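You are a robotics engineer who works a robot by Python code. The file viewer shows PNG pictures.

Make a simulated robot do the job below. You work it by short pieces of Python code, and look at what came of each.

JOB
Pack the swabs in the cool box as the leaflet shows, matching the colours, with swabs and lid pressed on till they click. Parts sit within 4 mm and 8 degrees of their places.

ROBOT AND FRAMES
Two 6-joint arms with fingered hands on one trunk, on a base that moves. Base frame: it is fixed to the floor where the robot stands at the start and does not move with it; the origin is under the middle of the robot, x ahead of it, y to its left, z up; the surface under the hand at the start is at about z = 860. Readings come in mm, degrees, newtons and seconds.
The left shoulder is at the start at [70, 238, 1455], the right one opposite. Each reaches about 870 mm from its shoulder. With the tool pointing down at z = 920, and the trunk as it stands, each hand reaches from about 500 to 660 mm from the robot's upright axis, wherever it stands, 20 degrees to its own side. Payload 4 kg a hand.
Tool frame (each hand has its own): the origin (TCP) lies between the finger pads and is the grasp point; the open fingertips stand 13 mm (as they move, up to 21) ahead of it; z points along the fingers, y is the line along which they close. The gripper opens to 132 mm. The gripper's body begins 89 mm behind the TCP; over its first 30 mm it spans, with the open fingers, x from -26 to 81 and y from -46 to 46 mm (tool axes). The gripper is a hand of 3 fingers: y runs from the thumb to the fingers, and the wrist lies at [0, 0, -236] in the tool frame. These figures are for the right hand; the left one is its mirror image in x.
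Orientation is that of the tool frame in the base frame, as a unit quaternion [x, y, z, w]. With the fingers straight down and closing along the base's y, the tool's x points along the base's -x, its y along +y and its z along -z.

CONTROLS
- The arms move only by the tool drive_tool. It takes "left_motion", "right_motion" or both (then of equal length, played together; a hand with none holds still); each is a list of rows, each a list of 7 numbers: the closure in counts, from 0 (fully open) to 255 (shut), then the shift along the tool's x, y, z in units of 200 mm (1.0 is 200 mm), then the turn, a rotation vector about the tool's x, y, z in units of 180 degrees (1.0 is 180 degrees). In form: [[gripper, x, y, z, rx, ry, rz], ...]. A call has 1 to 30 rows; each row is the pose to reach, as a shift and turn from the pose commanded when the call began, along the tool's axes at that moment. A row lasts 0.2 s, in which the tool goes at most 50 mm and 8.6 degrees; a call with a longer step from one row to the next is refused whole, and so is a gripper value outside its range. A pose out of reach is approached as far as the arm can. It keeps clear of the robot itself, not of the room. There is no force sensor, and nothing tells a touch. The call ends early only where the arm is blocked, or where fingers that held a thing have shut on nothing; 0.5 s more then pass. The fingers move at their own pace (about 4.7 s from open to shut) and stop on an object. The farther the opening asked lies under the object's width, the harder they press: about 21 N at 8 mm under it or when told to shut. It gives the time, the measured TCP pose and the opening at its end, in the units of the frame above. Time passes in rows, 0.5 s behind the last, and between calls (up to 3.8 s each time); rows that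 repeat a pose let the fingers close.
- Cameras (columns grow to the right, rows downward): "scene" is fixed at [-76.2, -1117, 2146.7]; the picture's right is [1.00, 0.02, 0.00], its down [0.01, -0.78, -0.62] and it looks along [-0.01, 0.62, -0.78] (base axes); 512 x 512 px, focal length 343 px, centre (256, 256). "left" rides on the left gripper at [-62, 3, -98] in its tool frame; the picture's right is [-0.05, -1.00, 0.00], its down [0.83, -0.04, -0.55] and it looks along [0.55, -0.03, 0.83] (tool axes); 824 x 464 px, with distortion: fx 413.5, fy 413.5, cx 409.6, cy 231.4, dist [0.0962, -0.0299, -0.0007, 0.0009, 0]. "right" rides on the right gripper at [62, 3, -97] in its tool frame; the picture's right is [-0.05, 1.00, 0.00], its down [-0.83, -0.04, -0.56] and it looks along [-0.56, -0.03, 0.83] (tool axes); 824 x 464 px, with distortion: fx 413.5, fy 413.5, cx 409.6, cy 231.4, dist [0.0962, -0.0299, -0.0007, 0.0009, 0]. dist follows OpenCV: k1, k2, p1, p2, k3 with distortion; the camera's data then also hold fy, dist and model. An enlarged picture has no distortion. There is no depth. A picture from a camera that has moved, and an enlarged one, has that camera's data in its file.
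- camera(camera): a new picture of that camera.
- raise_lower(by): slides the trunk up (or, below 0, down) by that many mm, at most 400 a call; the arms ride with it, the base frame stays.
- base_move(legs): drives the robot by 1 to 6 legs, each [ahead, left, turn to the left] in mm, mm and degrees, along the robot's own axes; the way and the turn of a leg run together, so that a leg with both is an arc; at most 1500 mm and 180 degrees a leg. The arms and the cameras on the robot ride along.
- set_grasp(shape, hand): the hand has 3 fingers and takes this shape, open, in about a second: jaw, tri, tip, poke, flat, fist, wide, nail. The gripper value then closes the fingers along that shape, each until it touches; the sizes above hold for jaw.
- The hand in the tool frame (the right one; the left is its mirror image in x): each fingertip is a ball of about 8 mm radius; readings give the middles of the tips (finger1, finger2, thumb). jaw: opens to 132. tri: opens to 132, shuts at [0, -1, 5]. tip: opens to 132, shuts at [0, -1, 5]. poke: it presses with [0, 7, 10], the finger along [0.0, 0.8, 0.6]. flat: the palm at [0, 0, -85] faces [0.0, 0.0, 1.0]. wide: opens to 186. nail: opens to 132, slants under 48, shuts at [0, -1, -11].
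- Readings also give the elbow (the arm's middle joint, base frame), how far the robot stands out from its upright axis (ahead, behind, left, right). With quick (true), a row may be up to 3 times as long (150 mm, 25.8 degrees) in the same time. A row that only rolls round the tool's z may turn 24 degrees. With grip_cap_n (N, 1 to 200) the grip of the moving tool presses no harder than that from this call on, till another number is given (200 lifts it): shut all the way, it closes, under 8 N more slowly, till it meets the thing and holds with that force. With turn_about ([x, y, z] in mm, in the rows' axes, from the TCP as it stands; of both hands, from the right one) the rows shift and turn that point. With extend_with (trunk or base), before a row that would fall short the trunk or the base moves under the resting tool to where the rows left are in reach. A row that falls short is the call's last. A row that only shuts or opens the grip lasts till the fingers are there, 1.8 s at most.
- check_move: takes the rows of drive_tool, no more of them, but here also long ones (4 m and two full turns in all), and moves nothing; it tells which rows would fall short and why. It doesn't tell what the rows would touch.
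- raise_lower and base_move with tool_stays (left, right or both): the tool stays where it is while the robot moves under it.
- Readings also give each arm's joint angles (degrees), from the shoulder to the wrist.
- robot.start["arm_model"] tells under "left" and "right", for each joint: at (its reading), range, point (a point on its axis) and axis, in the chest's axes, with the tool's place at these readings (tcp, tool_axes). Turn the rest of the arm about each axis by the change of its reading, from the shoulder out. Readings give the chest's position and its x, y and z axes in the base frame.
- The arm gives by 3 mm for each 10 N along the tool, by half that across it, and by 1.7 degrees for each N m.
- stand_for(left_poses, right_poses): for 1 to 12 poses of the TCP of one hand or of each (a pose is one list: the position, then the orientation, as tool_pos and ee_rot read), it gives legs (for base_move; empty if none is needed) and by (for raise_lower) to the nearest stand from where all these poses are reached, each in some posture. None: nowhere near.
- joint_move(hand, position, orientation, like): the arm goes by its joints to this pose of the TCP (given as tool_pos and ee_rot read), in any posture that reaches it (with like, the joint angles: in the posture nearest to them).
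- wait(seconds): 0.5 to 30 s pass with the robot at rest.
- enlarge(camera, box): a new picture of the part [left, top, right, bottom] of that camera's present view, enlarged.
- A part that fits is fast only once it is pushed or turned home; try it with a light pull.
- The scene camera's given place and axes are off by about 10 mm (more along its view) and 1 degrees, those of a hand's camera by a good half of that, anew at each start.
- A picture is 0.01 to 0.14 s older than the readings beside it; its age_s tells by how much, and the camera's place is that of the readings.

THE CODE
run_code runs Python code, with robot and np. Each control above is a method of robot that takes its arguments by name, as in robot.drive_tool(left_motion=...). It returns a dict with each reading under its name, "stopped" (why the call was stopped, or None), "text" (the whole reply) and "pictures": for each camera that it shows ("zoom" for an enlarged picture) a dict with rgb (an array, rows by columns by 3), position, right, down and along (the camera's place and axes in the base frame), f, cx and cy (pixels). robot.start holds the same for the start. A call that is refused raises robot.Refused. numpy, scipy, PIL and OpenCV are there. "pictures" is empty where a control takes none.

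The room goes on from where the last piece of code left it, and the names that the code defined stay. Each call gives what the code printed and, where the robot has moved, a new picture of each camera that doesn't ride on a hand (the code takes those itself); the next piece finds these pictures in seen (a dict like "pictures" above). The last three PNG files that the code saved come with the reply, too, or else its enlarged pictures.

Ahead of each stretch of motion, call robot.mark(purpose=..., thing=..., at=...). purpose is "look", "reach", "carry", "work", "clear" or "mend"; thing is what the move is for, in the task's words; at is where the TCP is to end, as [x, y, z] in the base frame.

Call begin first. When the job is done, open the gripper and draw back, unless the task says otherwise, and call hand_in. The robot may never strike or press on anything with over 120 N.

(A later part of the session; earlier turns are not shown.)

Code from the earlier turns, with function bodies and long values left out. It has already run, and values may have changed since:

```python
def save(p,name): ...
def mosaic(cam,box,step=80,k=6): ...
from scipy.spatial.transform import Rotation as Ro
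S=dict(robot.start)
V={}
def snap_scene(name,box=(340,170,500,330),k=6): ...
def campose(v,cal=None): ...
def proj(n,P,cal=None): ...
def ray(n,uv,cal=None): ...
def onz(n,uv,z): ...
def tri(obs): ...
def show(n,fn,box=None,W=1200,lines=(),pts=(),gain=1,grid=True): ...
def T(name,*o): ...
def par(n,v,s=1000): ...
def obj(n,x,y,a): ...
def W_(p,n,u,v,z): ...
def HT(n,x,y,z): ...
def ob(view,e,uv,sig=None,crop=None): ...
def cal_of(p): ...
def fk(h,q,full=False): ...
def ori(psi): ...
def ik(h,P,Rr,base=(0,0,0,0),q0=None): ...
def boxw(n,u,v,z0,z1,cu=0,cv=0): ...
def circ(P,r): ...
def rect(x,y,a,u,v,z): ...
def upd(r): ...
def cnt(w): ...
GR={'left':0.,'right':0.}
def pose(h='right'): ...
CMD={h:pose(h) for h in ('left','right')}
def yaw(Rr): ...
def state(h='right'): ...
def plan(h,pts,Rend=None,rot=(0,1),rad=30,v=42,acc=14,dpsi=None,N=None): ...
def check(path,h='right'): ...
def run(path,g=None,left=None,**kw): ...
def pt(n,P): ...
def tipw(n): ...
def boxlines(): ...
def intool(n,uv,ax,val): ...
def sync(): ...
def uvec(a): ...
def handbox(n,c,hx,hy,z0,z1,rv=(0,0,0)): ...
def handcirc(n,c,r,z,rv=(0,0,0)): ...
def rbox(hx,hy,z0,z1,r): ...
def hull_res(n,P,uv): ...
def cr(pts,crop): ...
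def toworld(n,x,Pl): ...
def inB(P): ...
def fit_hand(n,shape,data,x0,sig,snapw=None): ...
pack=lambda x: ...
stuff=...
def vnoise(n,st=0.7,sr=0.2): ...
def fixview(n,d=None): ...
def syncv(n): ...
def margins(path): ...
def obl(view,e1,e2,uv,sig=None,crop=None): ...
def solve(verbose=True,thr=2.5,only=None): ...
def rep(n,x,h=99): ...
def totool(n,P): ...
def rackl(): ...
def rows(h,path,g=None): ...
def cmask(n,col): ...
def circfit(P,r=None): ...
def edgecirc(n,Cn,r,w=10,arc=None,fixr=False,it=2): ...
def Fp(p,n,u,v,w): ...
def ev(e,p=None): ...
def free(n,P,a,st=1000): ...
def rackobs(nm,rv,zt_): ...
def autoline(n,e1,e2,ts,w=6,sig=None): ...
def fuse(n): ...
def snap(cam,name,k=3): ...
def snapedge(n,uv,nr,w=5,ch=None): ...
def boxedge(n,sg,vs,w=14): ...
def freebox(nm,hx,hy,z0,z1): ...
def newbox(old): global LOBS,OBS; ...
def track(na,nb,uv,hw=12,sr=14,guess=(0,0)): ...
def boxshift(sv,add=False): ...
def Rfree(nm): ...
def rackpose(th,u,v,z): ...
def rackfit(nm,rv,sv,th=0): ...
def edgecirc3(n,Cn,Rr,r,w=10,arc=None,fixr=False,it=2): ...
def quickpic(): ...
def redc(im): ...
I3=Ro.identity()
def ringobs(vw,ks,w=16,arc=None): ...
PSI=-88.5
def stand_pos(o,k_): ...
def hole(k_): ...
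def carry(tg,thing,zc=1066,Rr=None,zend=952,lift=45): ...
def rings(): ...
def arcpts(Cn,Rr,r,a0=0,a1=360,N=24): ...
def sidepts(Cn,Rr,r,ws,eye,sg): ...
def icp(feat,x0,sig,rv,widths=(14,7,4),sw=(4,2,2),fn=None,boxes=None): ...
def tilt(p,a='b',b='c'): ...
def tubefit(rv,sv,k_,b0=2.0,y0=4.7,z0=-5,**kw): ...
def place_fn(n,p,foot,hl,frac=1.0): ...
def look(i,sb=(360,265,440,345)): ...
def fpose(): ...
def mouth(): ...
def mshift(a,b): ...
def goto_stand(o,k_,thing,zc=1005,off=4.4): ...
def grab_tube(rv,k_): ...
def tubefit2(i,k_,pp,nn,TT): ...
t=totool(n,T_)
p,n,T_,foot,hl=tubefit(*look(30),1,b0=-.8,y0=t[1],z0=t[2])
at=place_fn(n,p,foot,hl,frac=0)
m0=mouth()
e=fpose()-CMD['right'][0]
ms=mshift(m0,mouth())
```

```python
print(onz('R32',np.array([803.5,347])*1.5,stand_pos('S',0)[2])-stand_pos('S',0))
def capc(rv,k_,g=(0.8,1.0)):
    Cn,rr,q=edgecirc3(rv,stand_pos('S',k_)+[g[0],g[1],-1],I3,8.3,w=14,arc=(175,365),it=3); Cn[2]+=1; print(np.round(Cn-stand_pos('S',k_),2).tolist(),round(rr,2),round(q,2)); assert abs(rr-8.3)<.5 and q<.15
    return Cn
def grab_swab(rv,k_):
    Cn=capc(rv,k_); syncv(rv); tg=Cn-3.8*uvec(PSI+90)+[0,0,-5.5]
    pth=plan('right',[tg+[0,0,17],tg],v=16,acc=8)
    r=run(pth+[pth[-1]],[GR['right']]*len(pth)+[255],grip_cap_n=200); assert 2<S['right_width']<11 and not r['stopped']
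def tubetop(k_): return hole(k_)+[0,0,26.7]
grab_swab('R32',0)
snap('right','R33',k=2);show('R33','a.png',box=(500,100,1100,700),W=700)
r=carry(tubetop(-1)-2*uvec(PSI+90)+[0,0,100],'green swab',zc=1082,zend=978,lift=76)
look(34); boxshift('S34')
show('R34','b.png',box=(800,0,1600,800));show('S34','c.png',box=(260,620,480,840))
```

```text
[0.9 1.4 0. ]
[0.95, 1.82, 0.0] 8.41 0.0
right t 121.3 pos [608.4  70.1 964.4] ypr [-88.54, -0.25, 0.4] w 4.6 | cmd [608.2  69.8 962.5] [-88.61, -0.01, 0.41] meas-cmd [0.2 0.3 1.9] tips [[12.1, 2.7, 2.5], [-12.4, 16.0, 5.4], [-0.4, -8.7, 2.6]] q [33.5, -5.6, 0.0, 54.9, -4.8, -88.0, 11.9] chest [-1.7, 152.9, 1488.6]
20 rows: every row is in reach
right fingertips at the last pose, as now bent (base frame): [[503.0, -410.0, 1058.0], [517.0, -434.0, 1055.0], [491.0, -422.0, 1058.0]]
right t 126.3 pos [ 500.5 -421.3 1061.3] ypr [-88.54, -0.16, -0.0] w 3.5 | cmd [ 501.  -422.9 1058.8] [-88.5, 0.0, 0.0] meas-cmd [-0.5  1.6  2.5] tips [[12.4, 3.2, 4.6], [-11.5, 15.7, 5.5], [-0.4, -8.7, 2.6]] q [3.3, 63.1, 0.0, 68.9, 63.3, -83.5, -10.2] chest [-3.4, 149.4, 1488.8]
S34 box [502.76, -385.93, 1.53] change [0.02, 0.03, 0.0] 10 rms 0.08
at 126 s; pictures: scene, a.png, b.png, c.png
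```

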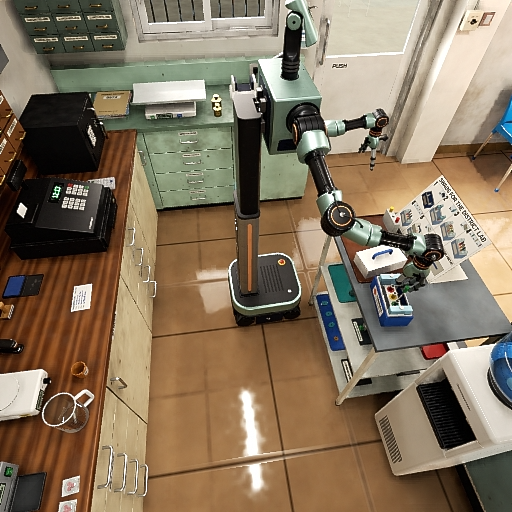

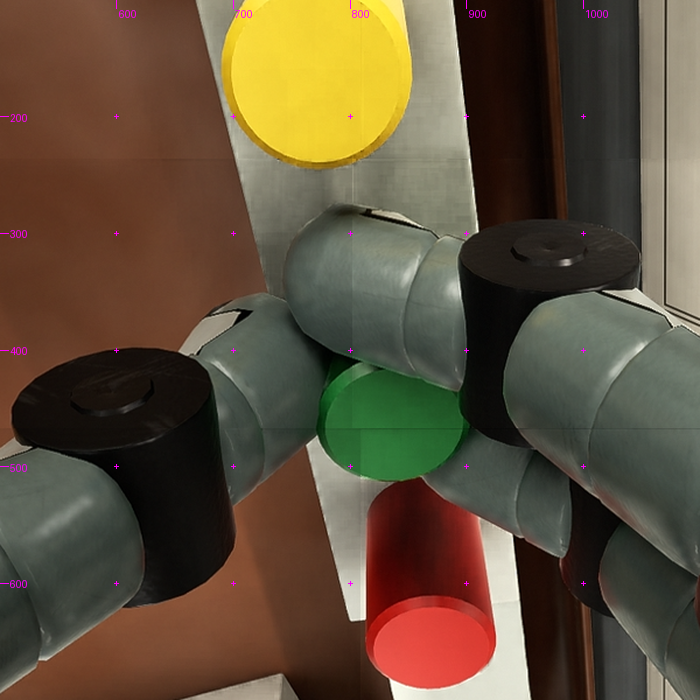

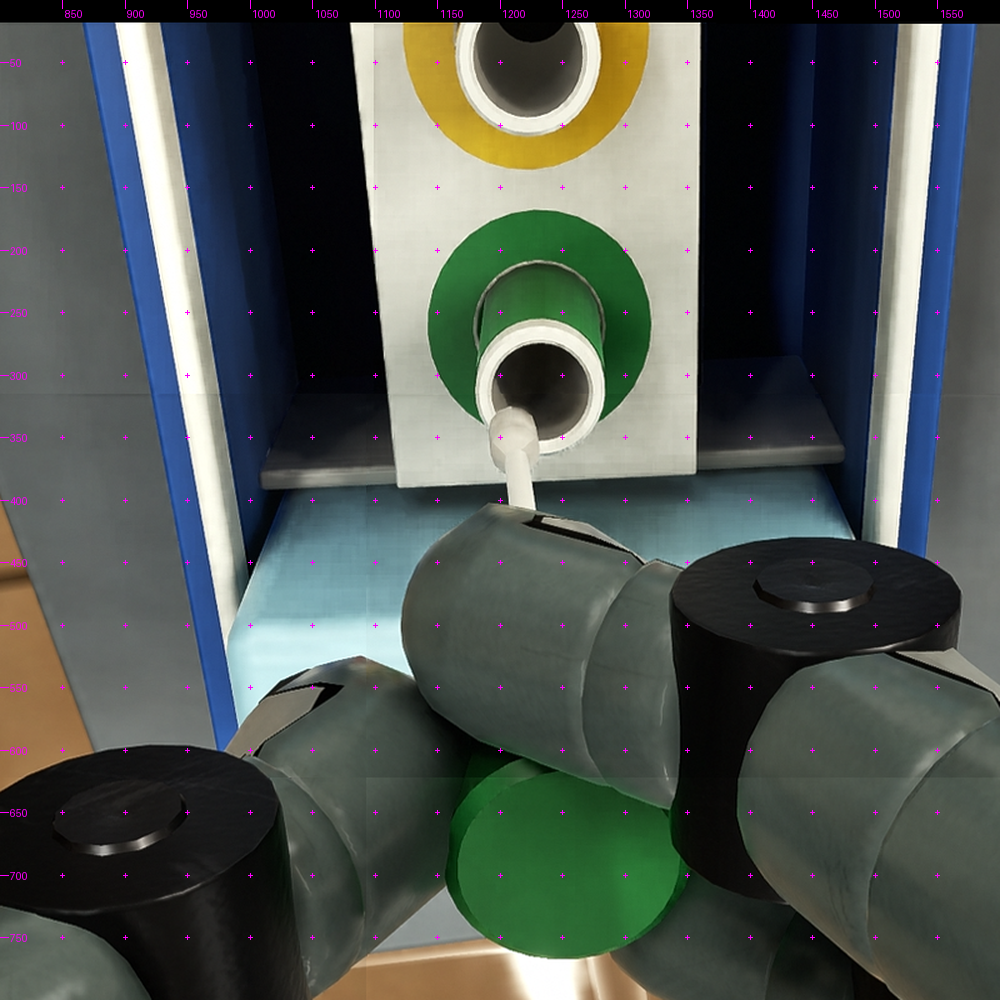

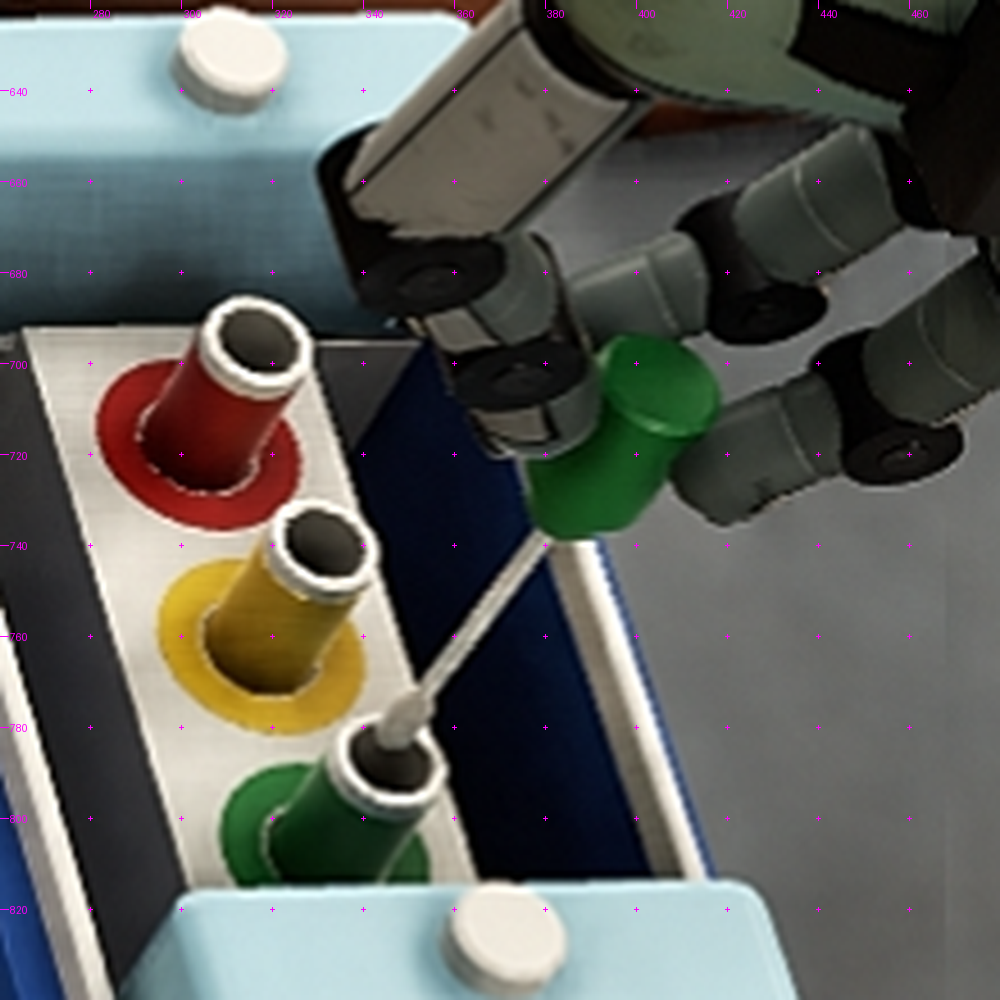

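```python
c34=(260,620,1000/220); cr34=(800,0,1.25)
bud,e1=tri([('R34',cr([(514,441)],cr34)[0]),('S34',cr([(405,716)],c34)[0])]); top,e2=tri([('R34',cr([(566,865)],cr34)[0]),('S34',cr([(660,382)],c34)[0])])
print(bud,e1,top,e2,totool('R34',bud),totool('R34',top),np.linalg.norm(top-bud))
SW=dict(Lc=np.linalg.norm(top-bud),rs=1.2,rbud=2.6); SWs=dict(Lc=.01,rs=.3,rbud=.4)
def swabfit(rv,sv,k_,top,bud,depth_ok=True,**kw):
    eh,es=campose(V[rv])[0],campose(V[sv])[0]; ax=(top-bud)/np.linalg.norm(top-bud); tt=tubetop(k_)
    vis=top[2]-tt[2]-4   # length of the swab above the mouth
    def feat(p):
        T_=np.array([p['x'],p['y'],p['z']]); Rr=tilt(p); ax=Rr.apply([0,0,1.]); M_=tt+[p['mx'],p['my'],p['mz']]; dq=np.array([p['qx'],p['qy'],0])
        F=[(rv,arcpts(T_-ax,Rr,8.4,185,325,16)),(sv,arcpts(T_-ax,Rr,8.4,-20,120,10)),(sv,sidepts(T_,Rr,8.4,[-19,-22,-24],es,1)),(sv,arcpts(T_-25.7*ax,Rr,8.4,290,320,3)),
           (rv,arcpts(M_,I3,6.03,-40,220,22)),(rv,arcpts(hole(k_)+dq,I3,15.45,-10,190,18))]
        if vis>80:
            F+=[(rv,sidepts(T_,Rr,p['rs'],[-68,-72,-76,-79],eh,s)) for s in (1,-1)]+[(sv,sidepts(T_,Rr,p['rs'],[-46,-54,-62,-70,-76],es,s)) for s in (1,-1)]
            F+=[(rv,sidepts(T_,Rr,p['rbud'],-p['Lc']+np.array([-1.5,0,1.5]),eh,s)) for s in (1,-1)]+[(sv,arcpts(M_,I3,6.03,110,350,12))]
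        else: F+=[(sv,arcpts(M_,I3,6.03,170,300,8))]
        if k_<1: F+=[(rv,arcpts(hole(k_+1)+dq,I3,15.45,185,230,6)),(rv,arcpts(hole(k_+1)+dq,I3,15.45,310,355,6))]
        F+=[(sv,arcpts(hole(0)+dq,I3,15.45,100,270,12)),(sv,arcpts(hole(1)+dq,I3,15.45,110,270,12))]
        return F
    x0=dict(x=top[0],y=top[1],z=top[2],b=np.degrees(np.arcsin(ax[0])),c=-np.degrees(np.arcsin(ax[1])),mx=0,my=0,mz=0,qx=0,qy=0,**SW); sg=dict(x=1.5,y=1.5,z=1.5,b=1 if vis>80 else .1,c=.3 if vis>80 else .1,mx=1,my=1,mz=.5,qx=.4,qy=.4,**SWs)
    c_=proj(sv,tt+[0,0,45])
    p,n=icp(feat,x0,sg,rv,boxes={rv:(950,0,1500,900),sv:(c_[0]-75,c_[1]-85,c_[0]+75,c_[1]+85)},**kw)
    T_=np.array([p['x'],p['y'],p['z']]); foot=T_-p['Lc']*tilt(p).apply([0,0,1.]); hl=tt+[p['mx'],p['my'],p['mz']]
    print('bud-mouth',np.round(foot-hl,2).tolist(),'plug-mouth',np.round(T_-30*tilt(p).apply([0,0,1.])-hl,2).tolist(),'top in tool',np.round(totool(n,T_),2).tolist(),'bud in tool',np.round(totool(n,foot),2).tolist()); return p,n,T_,foot,hl
p,n,T_,foot,hl=swabfit('R34','S34',-1,top,bud,widths=(9,5,3),sw=(2,1,1))
show('R32','leaf.png',box=(1780,20,2420,720),W=900)
```

```text
[ 500.7 -424.9  974.5] [0.1 0.1] [ 505.7 -424.6 1064.5] [0.1 0.1] [-3.   0.6 86.7] [-3.3  5.7 -3.3] 90.1694970488169
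x=505.59±0.15, y=-424.73±0.17, z=1065.13±0.24, b=3.30±0.09, c=-0.31±0.17, mx=0.34±0.10, my=-0.88±0.11, mz=1.55±0.22, qx=0.06±0.10, qy=-0.56±0.11, Lc=90.17±0.01, rs=1.35±0.05, rbud=2.85±0.07, v0=0.07±0.26, v1=0.07±0.35, v2=0.24±0.44, v3=-0.01±0.09, v4=-0.17±0.08, v5=-0.01±0.08
 med res [('R34', 0.3), ('S34', 0.2), ('S34', 0.0), ('S34', 0.2), ('R34', 0.0), ('R34', 0.3), ('R34', 0.9), ('R34', 0.1), ('S34', 0.1), ('S34', 0.0), ('R34', 0.3), ('R34', 0.1), ('S34', 0.2), ('R34', 0.3), ('R34', 0.1), ('S34', 0.2), ('S34', 0.2)]
R34 corrected tcp [ 499.6 -421.7 1061. ] shift [-0.2 -0.2 -0.1] ypr [-88.67, -0.25, -0.08]
bud-mouth [-2.98, -1.44, 14.8] plug-mouth [0.49, -1.12, 74.87] top in tool [-3.2, 5.87, -4.08] bud in tool [-3.18, 0.8, 85.94]
at 126 s; pictures: fit.png, leaf.png
```

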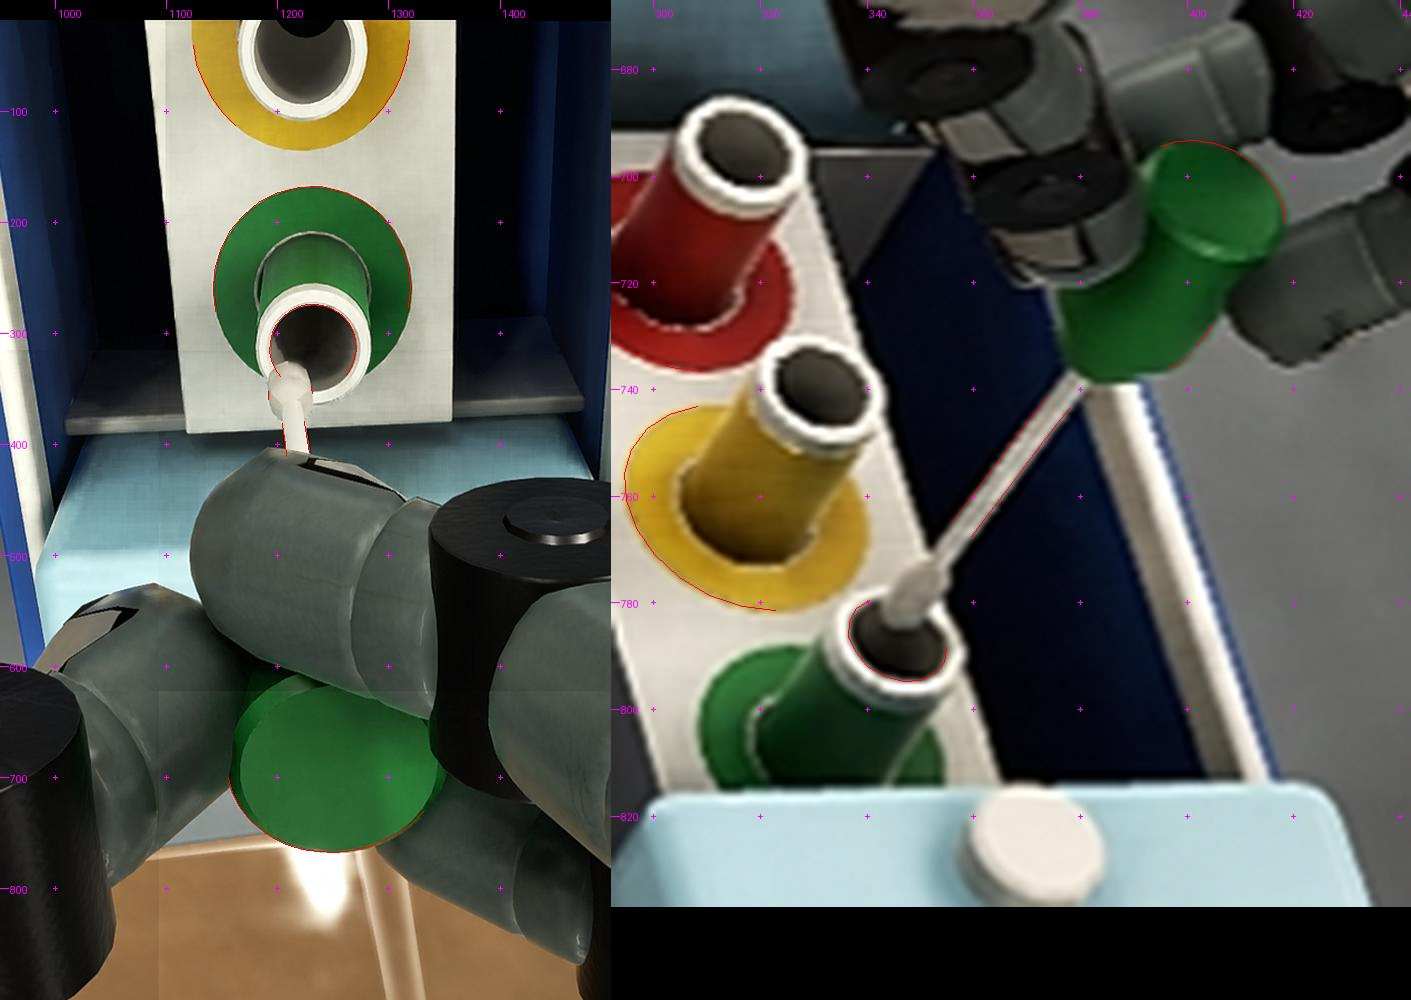

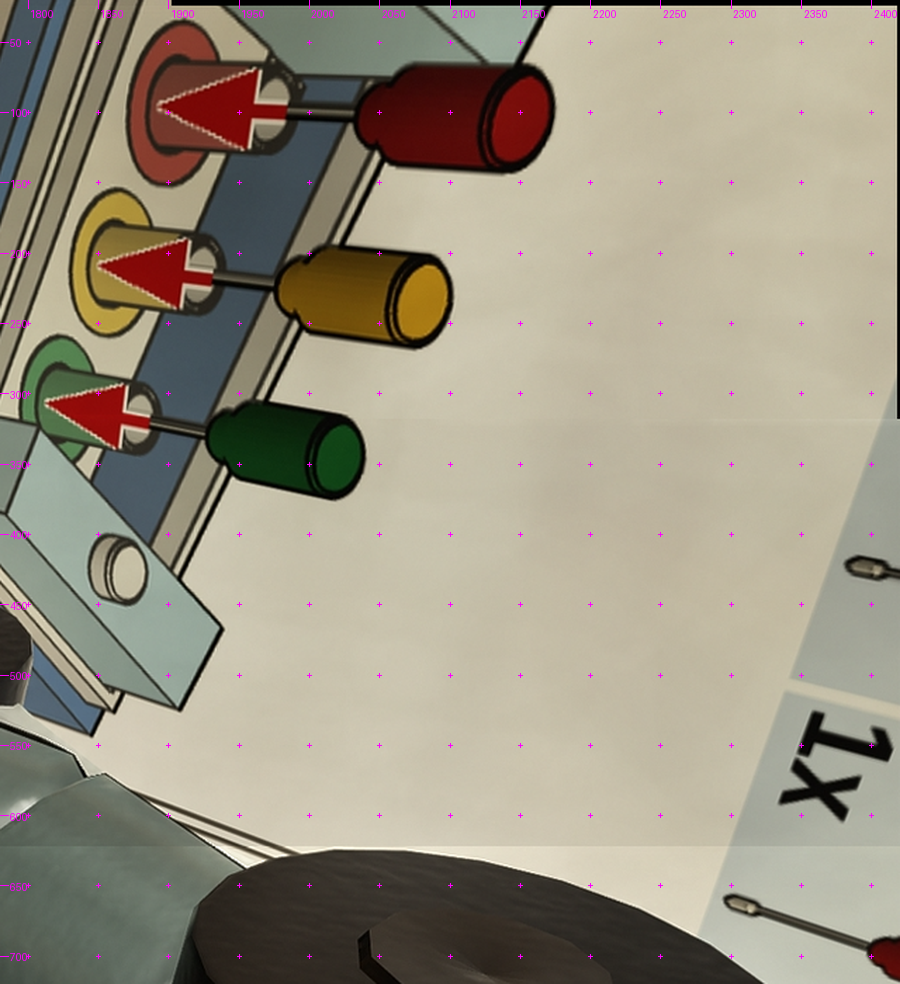

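```python
SW.update(rs=1.35,rbud=2.85); SWs.update(rs=.04,rbud=.06)
def tubetop(k_): return hole(k_)+[0,-.4,27.9]
def lower_swab(n,p,foot,hl):
    at=place_fn(n,p,foot,hl); h0=(foot-hl)[2]
    r=run([at(h0-1.5,.5),at(h0-5,1)]+[at(z) for z in (2,-10,-25,-39,-48,-52.5,-53.5)]); return totool(n,foot+p['Lc']*tilt(p).apply([0,0,1.])),totool(n,foot)
tt_,bt_=lower_swab(n,p,foot,hl); HL=hl.copy()
look(35)
show('R35','b.png',box=(800,0,1600,900));show('S35','c.png',box=(280,700,400,820))
```

```text
right t 128.5 pos [ 498.8 -422.2  992.5] ypr [-88.53, 0.28, 3.24] w 3.5 | cmd [ 497.7 -420.7  992.6] [-88.69, -0.02, 3.23] meas-cmd [ 1.1 -1.5 -0.1] tips [[12.4, 3.2, 4.6], [-11.5, 15.7, 5.5], [-0.4, -8.7, 2.6]] q [3.9, 55.9, 0.0, 61.4, 58.8, -74.8, -15.6] chest [-3.6, 149.4, 1488.8]
at 128 s; pictures: scene, b.png, c.png
```

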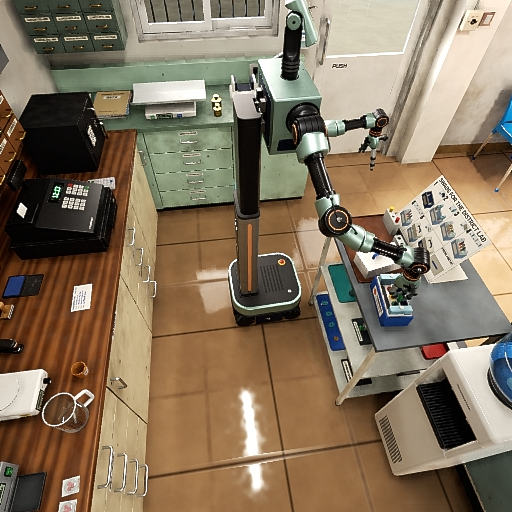

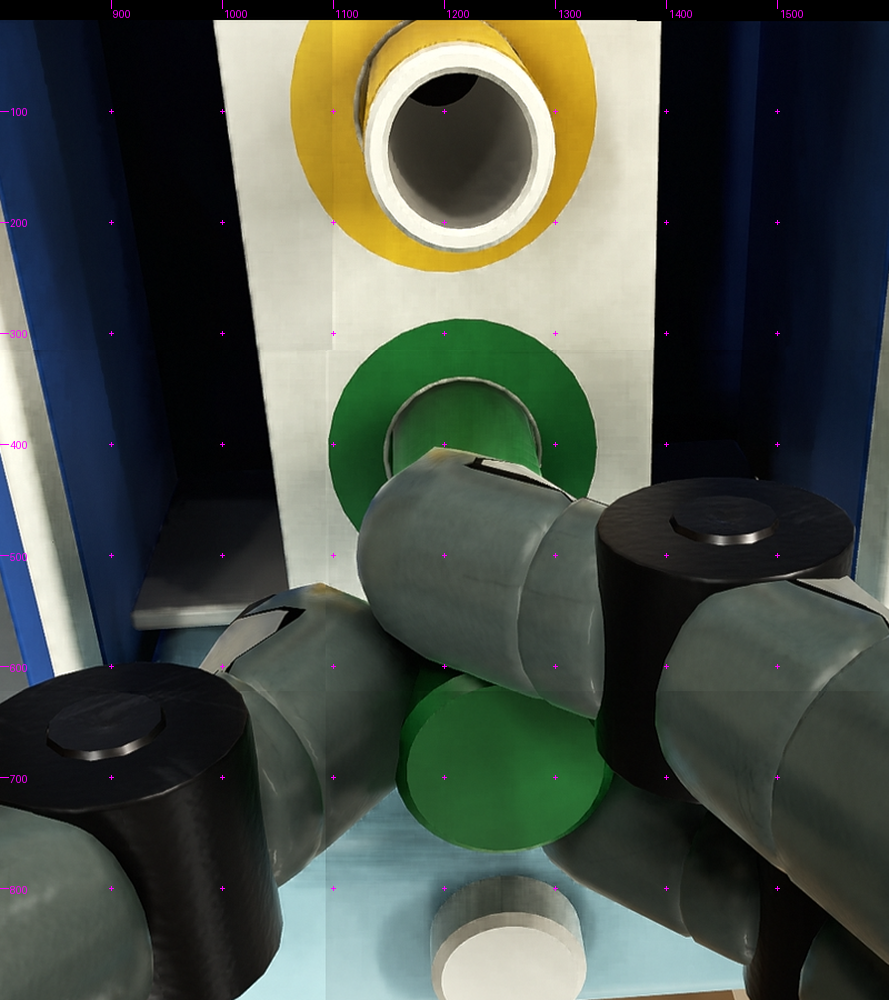

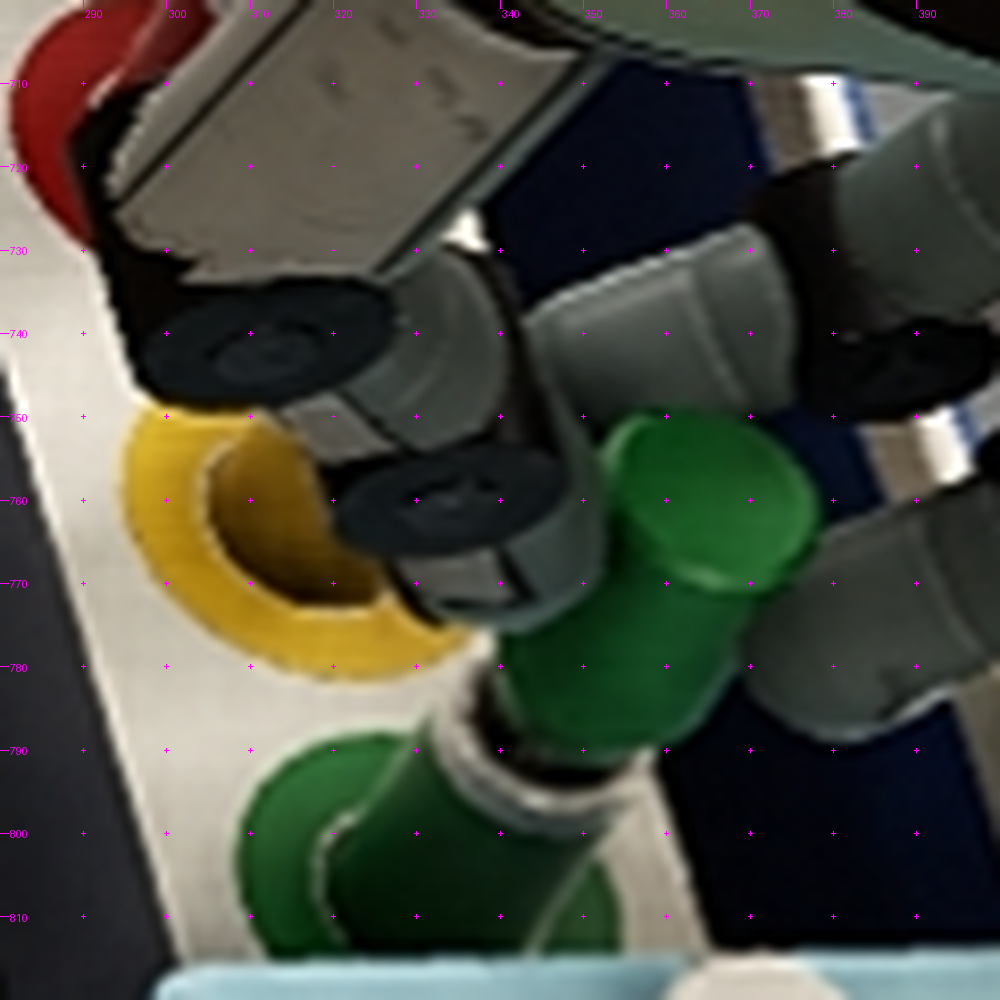

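```python
DQ=np.array([p['qx'],p['qy'],0]); ax_tool=(tt_-bt_)/np.linalg.norm(tt_-bt_)
def capfit(rv,sv,k_,tt_,ax_tool,HL,zs=1.5,**kw):
    top=HT(rv,*tt_); ax=Ro.from_quat(V[rv]['tq']).apply(ax_tool); es=campose(V[sv])[0]
    def feat(p):
        T_=np.array([p['x'],p['y'],p['z']]); Rr=tilt(p); ax=Rr.apply([0,0,1.]); dq=np.array([p['qx'],p['qy'],0])
        F=[(rv,arcpts(T_-ax,Rr,8.4,185,325,16)),(sv,arcpts(T_-ax,Rr,8.4,-20,120,12)),(sv,sidepts(T_,Rr,8.4,[-19,-22,-24],es,1)),(rv,arcpts(hole(k_)+dq,I3,15.45,5 if k_<1 else 150,200,22))]
        if k_<1: F+=[(rv,arcpts(hole(k_+1)+dq,I3,15.45,170,240,8)),(rv,arcpts(hole(k_+1)+dq,I3,15.45,300,370,8))]
        else: F+=[(rv,arcpts(hole(k_)+dq,I3,15.45,5,40,6))]
        F+=[(sv,arcpts(hole(0)+dq,I3,15.45,160,270,10)),(sv,arcpts(hole(-1)+dq,I3,15.45,110,200,10))]
        return F
    x0=dict(x=top[0],y=top[1],z=top[2],b=np.degrees(np.arcsin(ax[0])),c=-np.degrees(np.arcsin(ax[1])),qx=DQ[0],qy=DQ[1]); sg=dict(x=1.5,y=1.5,z=zs,b=.15,c=.15,qx=.3,qy=.3)
    c_=proj(sv,HL+[0,0,15])
    p,n=icp(feat,x0,sg,rv,boxes={rv:(950,0,1500,900),sv:(c_[0]-60,c_[1]-65,c_[0]+60,c_[1]+65)},**kw)
    T_=np.array([p['x'],p['y'],p['z']]); plug=T_-33*tilt(p).apply([0,0,1.]); print('plug-mouth',np.round(plug-HL,2).tolist(),'top over mouth',round(T_[2]-HL[2],2),'top in tool',np.round(totool(n,T_),2).tolist()); return p,n,T_,plug
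p,n,T_,plug=capfit('R35','S35',-1,tt_,ax_tool,HL,widths=(12,5,3),sw=(3,2,1))
```

```text
x=503.60±0.12, y=-424.46±0.13, z=997.55±0.19, b=-0.03±0.15, c=0.28±0.15, qx=0.17±0.09, qy=-0.72±0.13, v0=0.12±0.25, v1=0.55±0.30, v2=-0.15±0.32, v3=-0.06±0.10, v4=-0.14±0.09, v5=0.07±0.08
 med res [('R35', 1.0), ('S35', 0.2), ('S35', 0.7), ('R35', 0.2), ('R35', 0.4), ('R35', 0.0), ('S35', 0.2), ('S35', 0.0)]
R35 corrected tcp [ 498.  -421.9  992.6] shift [-0.2 -0.5  0.5] ypr [-88.68, 0.24, 3.15]
plug-mouth [0.24, -0.53, 4.24] top over mouth 37.24 top in tool [-2.65, 5.85, -4.64]
at 128 s; pictures: fit.png
```

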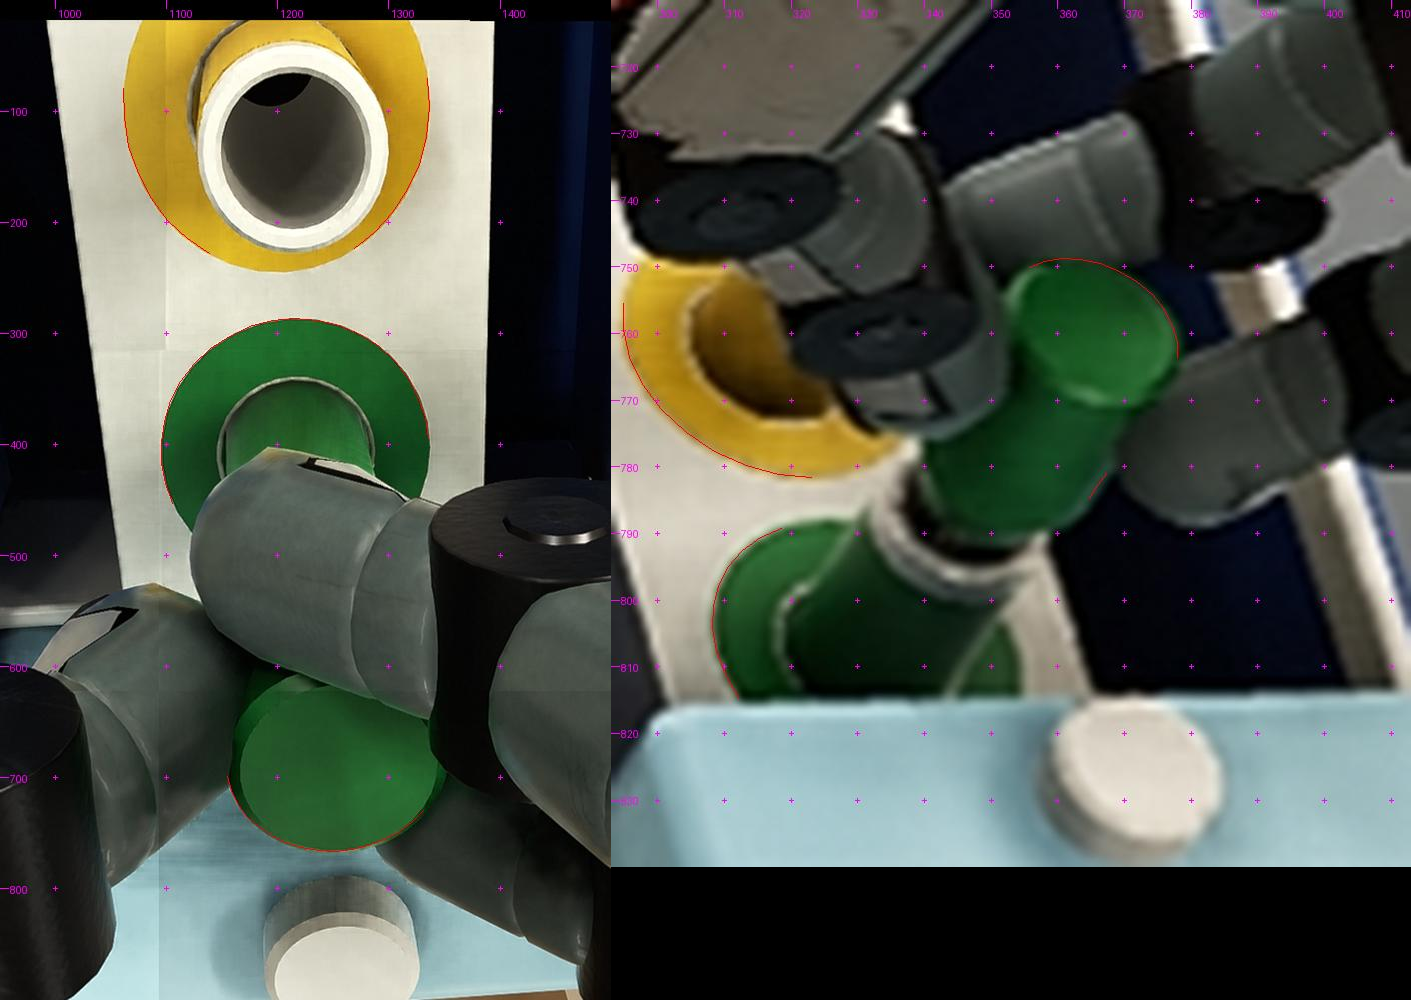

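```python
syncv(n); p0,Rc=CMD['right']; tt_=totool(n,T_); dxy=np.r_[(HL-plug)[:2],0]*.8; h0=T_[2]-HL[2]
cap_at=lambda h,p0=p0,Rc=Rc,dxy=dxy,h0=h0:(p0+dxy+[0,0,h-h0],Rc)
robot.mark(purpose='work',thing='green swab',at=[float(x) for x in cap_at(25.7)[0]])
r=run([cap_at(h) for h in (35,32,29,26.5,25)])
p,n,T_,plug=capfit(*look(36),-1,tt_,ax_tool,HL,widths=(12,5,3),sw=(3,2,1))
```

```text
right t 129.9 pos [ 497.5 -419.7  981.3] ypr [-88.53, 0.28, 3.24] w 5.3 | cmd [ 497.8 -421.5  980.4] [-88.68, 0.24, 3.15] meas-cmd [-0.3  1.8  0.9] tips [[12.1, 2.8, 3.8], [-11.0, 15.3, 5.8], [-0.4, -8.7, 2.6]] q [5.0, 54.2, 0.0, 59.5, 57.1, -74.1, -16.7] chest [-3.9, 149.9, 1488.8]
x=503.13±0.12, y=-422.85±0.13, z=987.23±0.18, b=-0.05±0.15, c=0.22±0.15, qx=0.14±0.09, qy=-0.69±0.13, v0=-0.17±0.25, v1=0.57±0.28, v2=0.53±0.30, v3=-0.07±0.11, v4=-0.17±0.09, v5=0.07±0.08
 med res [('R36', 0.2), ('S36', 0.3), ('S36', 0.7), ('R36', 0.2), ('R36', 0.5), ('R36', 0.1), ('S36', 0.2), ('S36', 0.0)]
R36 corrected tcp [ 497.4 -420.2  981.6] shift [-0.5 -0.9 -0.1] ypr [-88.66, 0.18, 3.13]
plug-mouth [-0.21, 1.04, -6.08] top over mouth 26.92 top in tool [-2.75, 5.92, -5.29]
at 130 s; pictures: scene, fit.png
```

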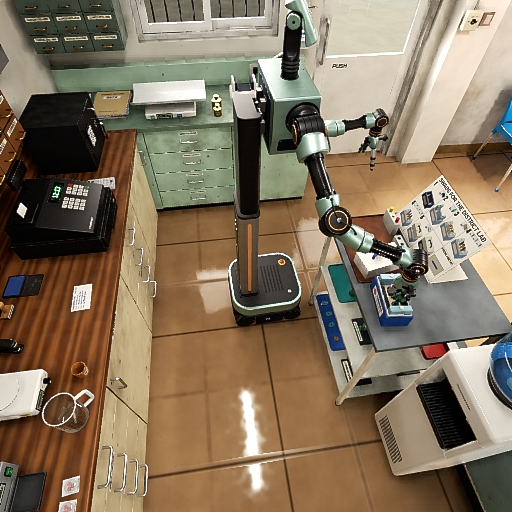

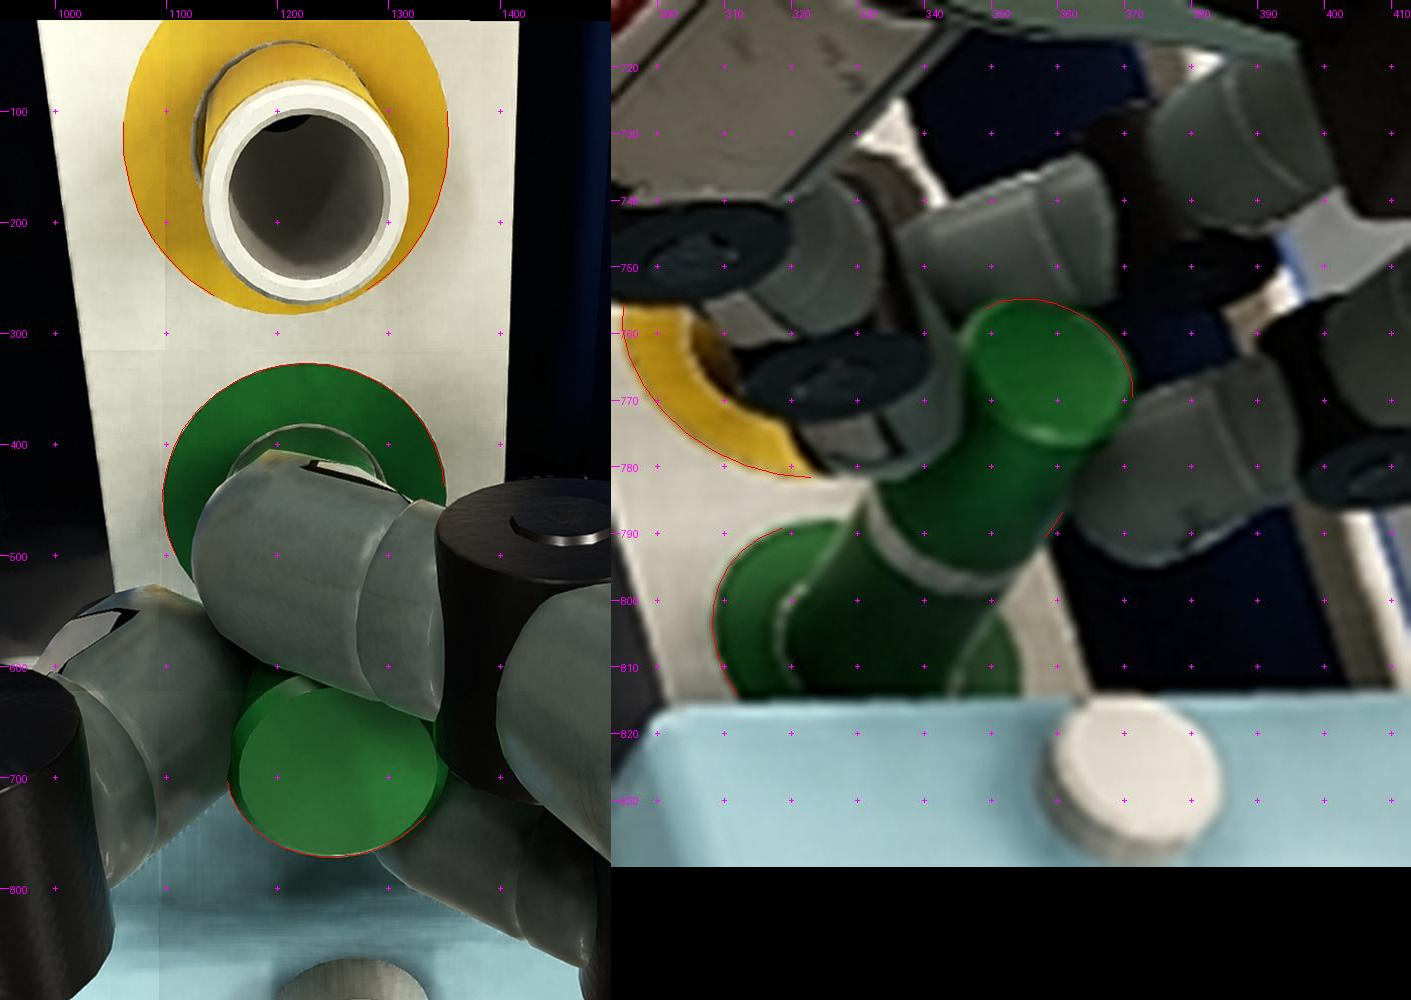

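```python
r=run([cap_at(h) for h in (22.5,20,18,17.5)])
p,n,T_,plug=capfit(*look(37),-1,tt_+[0,0,-2],ax_tool,HL,zs=3,widths=(16,5,3),sw=(3,2,1))
```

```text
right t 130.9 pos [ 499.2 -420.1  979.3] ypr [-88.46, 0.11, 3.57] w 5.9 | cmd [ 497.8 -421.5  972.9] [-88.68, 0.24, 3.15] meas-cmd [1.4 1.4 6.4] tips [[12.1, 2.8, 3.8], [-11.7, 15.9, 5.0], [0.2, -8.1, 2.1]] q [6.0, 53.5, 0.0, 58.2, 56.3, -73.7, -17.5] chest [-4.7, 151.5, 1489.3]
x=504.63±0.11, y=-422.80±0.12, z=986.39±0.18, b=-0.29±0.15, c=0.15±0.15, qx=0.16±0.09, qy=-0.73±0.12, v0=-0.01±0.24, v1=0.59±0.28, v2=0.04±0.29, v3=-0.07±0.11, v4=-0.11±0.09, v5=0.12±0.08
 med res [('R37', 0.2), ('S37', 0.3), ('S37', 0.3), ('R37', 0.2), ('R37', 0.4), ('R37', 0.1), ('S37', 0.2), ('S37', 0.0)]
R37 corrected tcp [ 498.6 -420.4  979.5] shift [-0.3 -0.6  0.4] ypr [-88.68, 0.08, 3.46]
plug-mouth [1.42, 1.05, -6.92] top over mouth 26.08 top in tool [-2.52, 6.36, -6.51]
at 131 s; pictures: scene, fit.png
```

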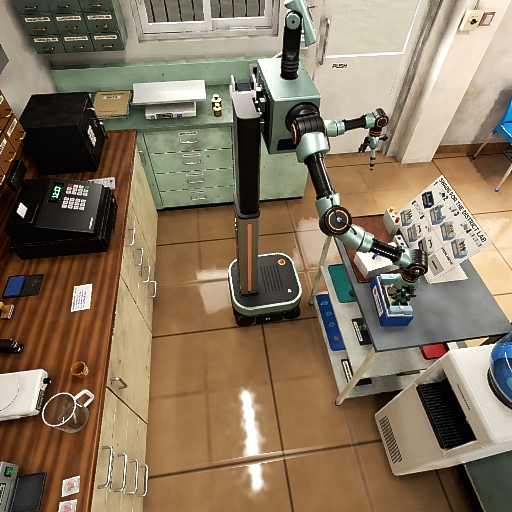

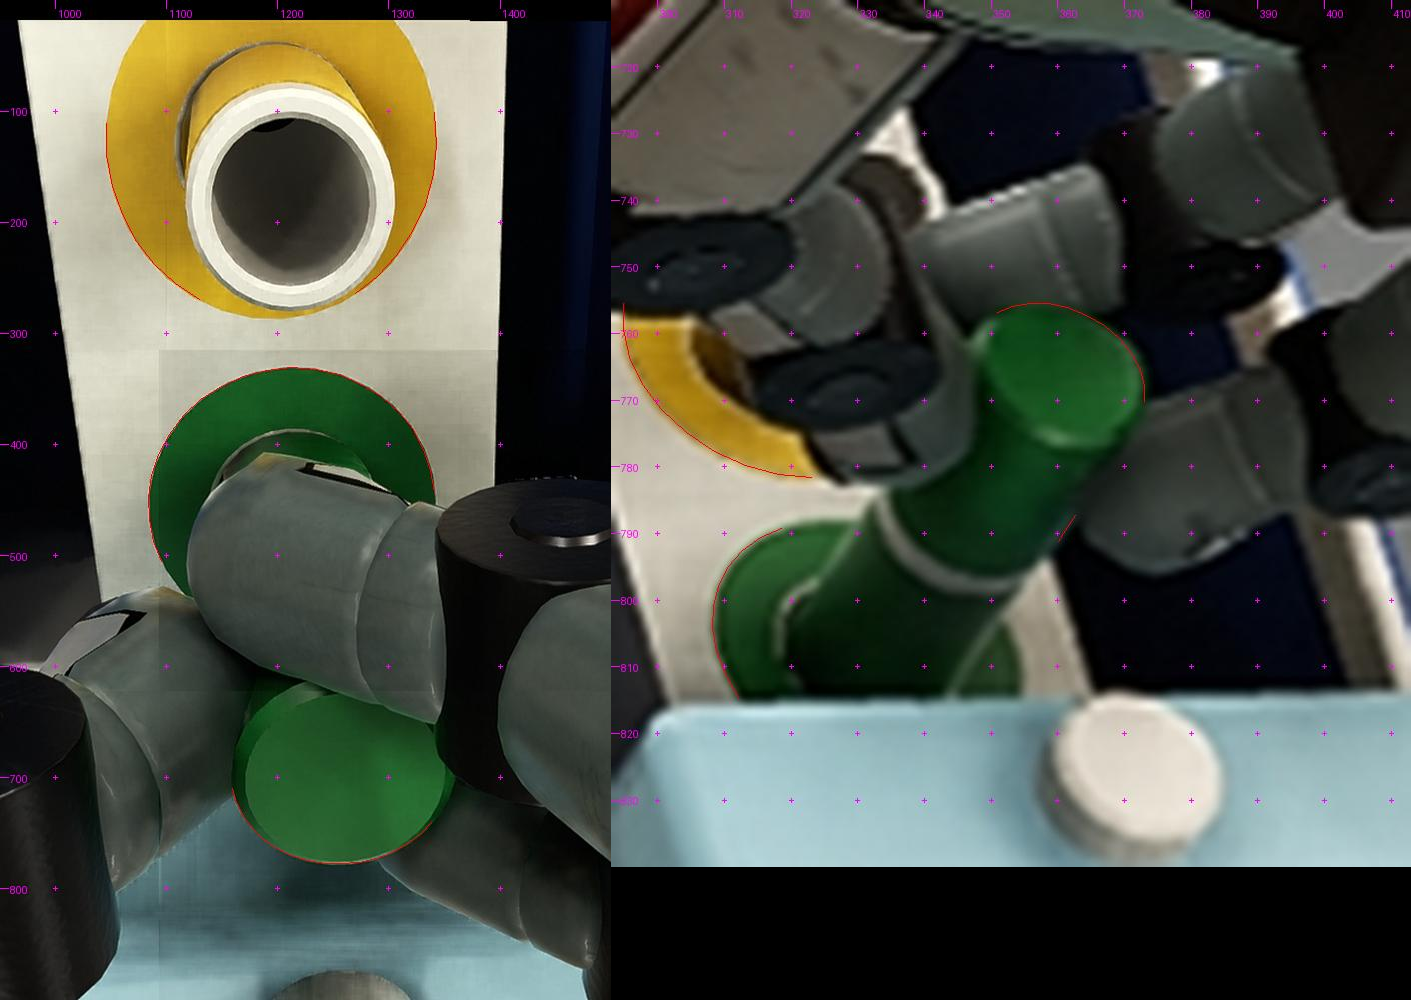

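```python
tt_=totool(n,T_)
r=run([cap_at(h) for h in (21,26,30,31)])
p,n,T_,plug=capfit(*look(38),-1,tt_,ax_tool,HL,zs=3,widths=(16,5,3),sw=(3,2,1))
```

```text
right t 132.0 pos [ 498.3 -420.4  987.9] ypr [-88.54, 0.12, 3.4] w 5.8 | cmd [ 497.8 -421.5  986.4] [-88.68, 0.24, 3.15] meas-cmd [0.5 1.1 1.5] tips [[12.1, 2.8, 3.8], [-11.7, 15.9, 5.0], [-0.6, -9.4, 2.6]] q [4.0, 55.3, 0.0, 61.0, 58.1, -74.2, -15.8] chest [-1.2, 150.2, 1489.3]
x=503.13±0.12, y=-423.64±0.13, z=992.99±0.19, b=-0.21±0.15, c=0.14±0.15, qx=0.32±0.09, qy=-0.73±0.13, v0=-0.32±0.25, v1=0.33±0.29, v2=0.40±0.32, v3=-0.05±0.10, v4=-0.24±0.09, v5=0.07±0.08
 med res [('R38', 0.9), ('S38', 0.3), ('S38', 0.7), ('R38', 0.3), ('R38', 0.7), ('R38', 0.1), ('S38', 0.2), ('S38', 0.0)]
R38 corrected tcp [ 497.6 -421.   987.5] shift [-0.8 -0.5 -0.1] ypr [-88.73, 0.12, 3.24]
plug-mouth [-0.12, 0.22, -0.32] top over mouth 32.68 top in tool [-2.73, 5.81, -5.21]
at 132 s; pictures: scene, fit.png
```

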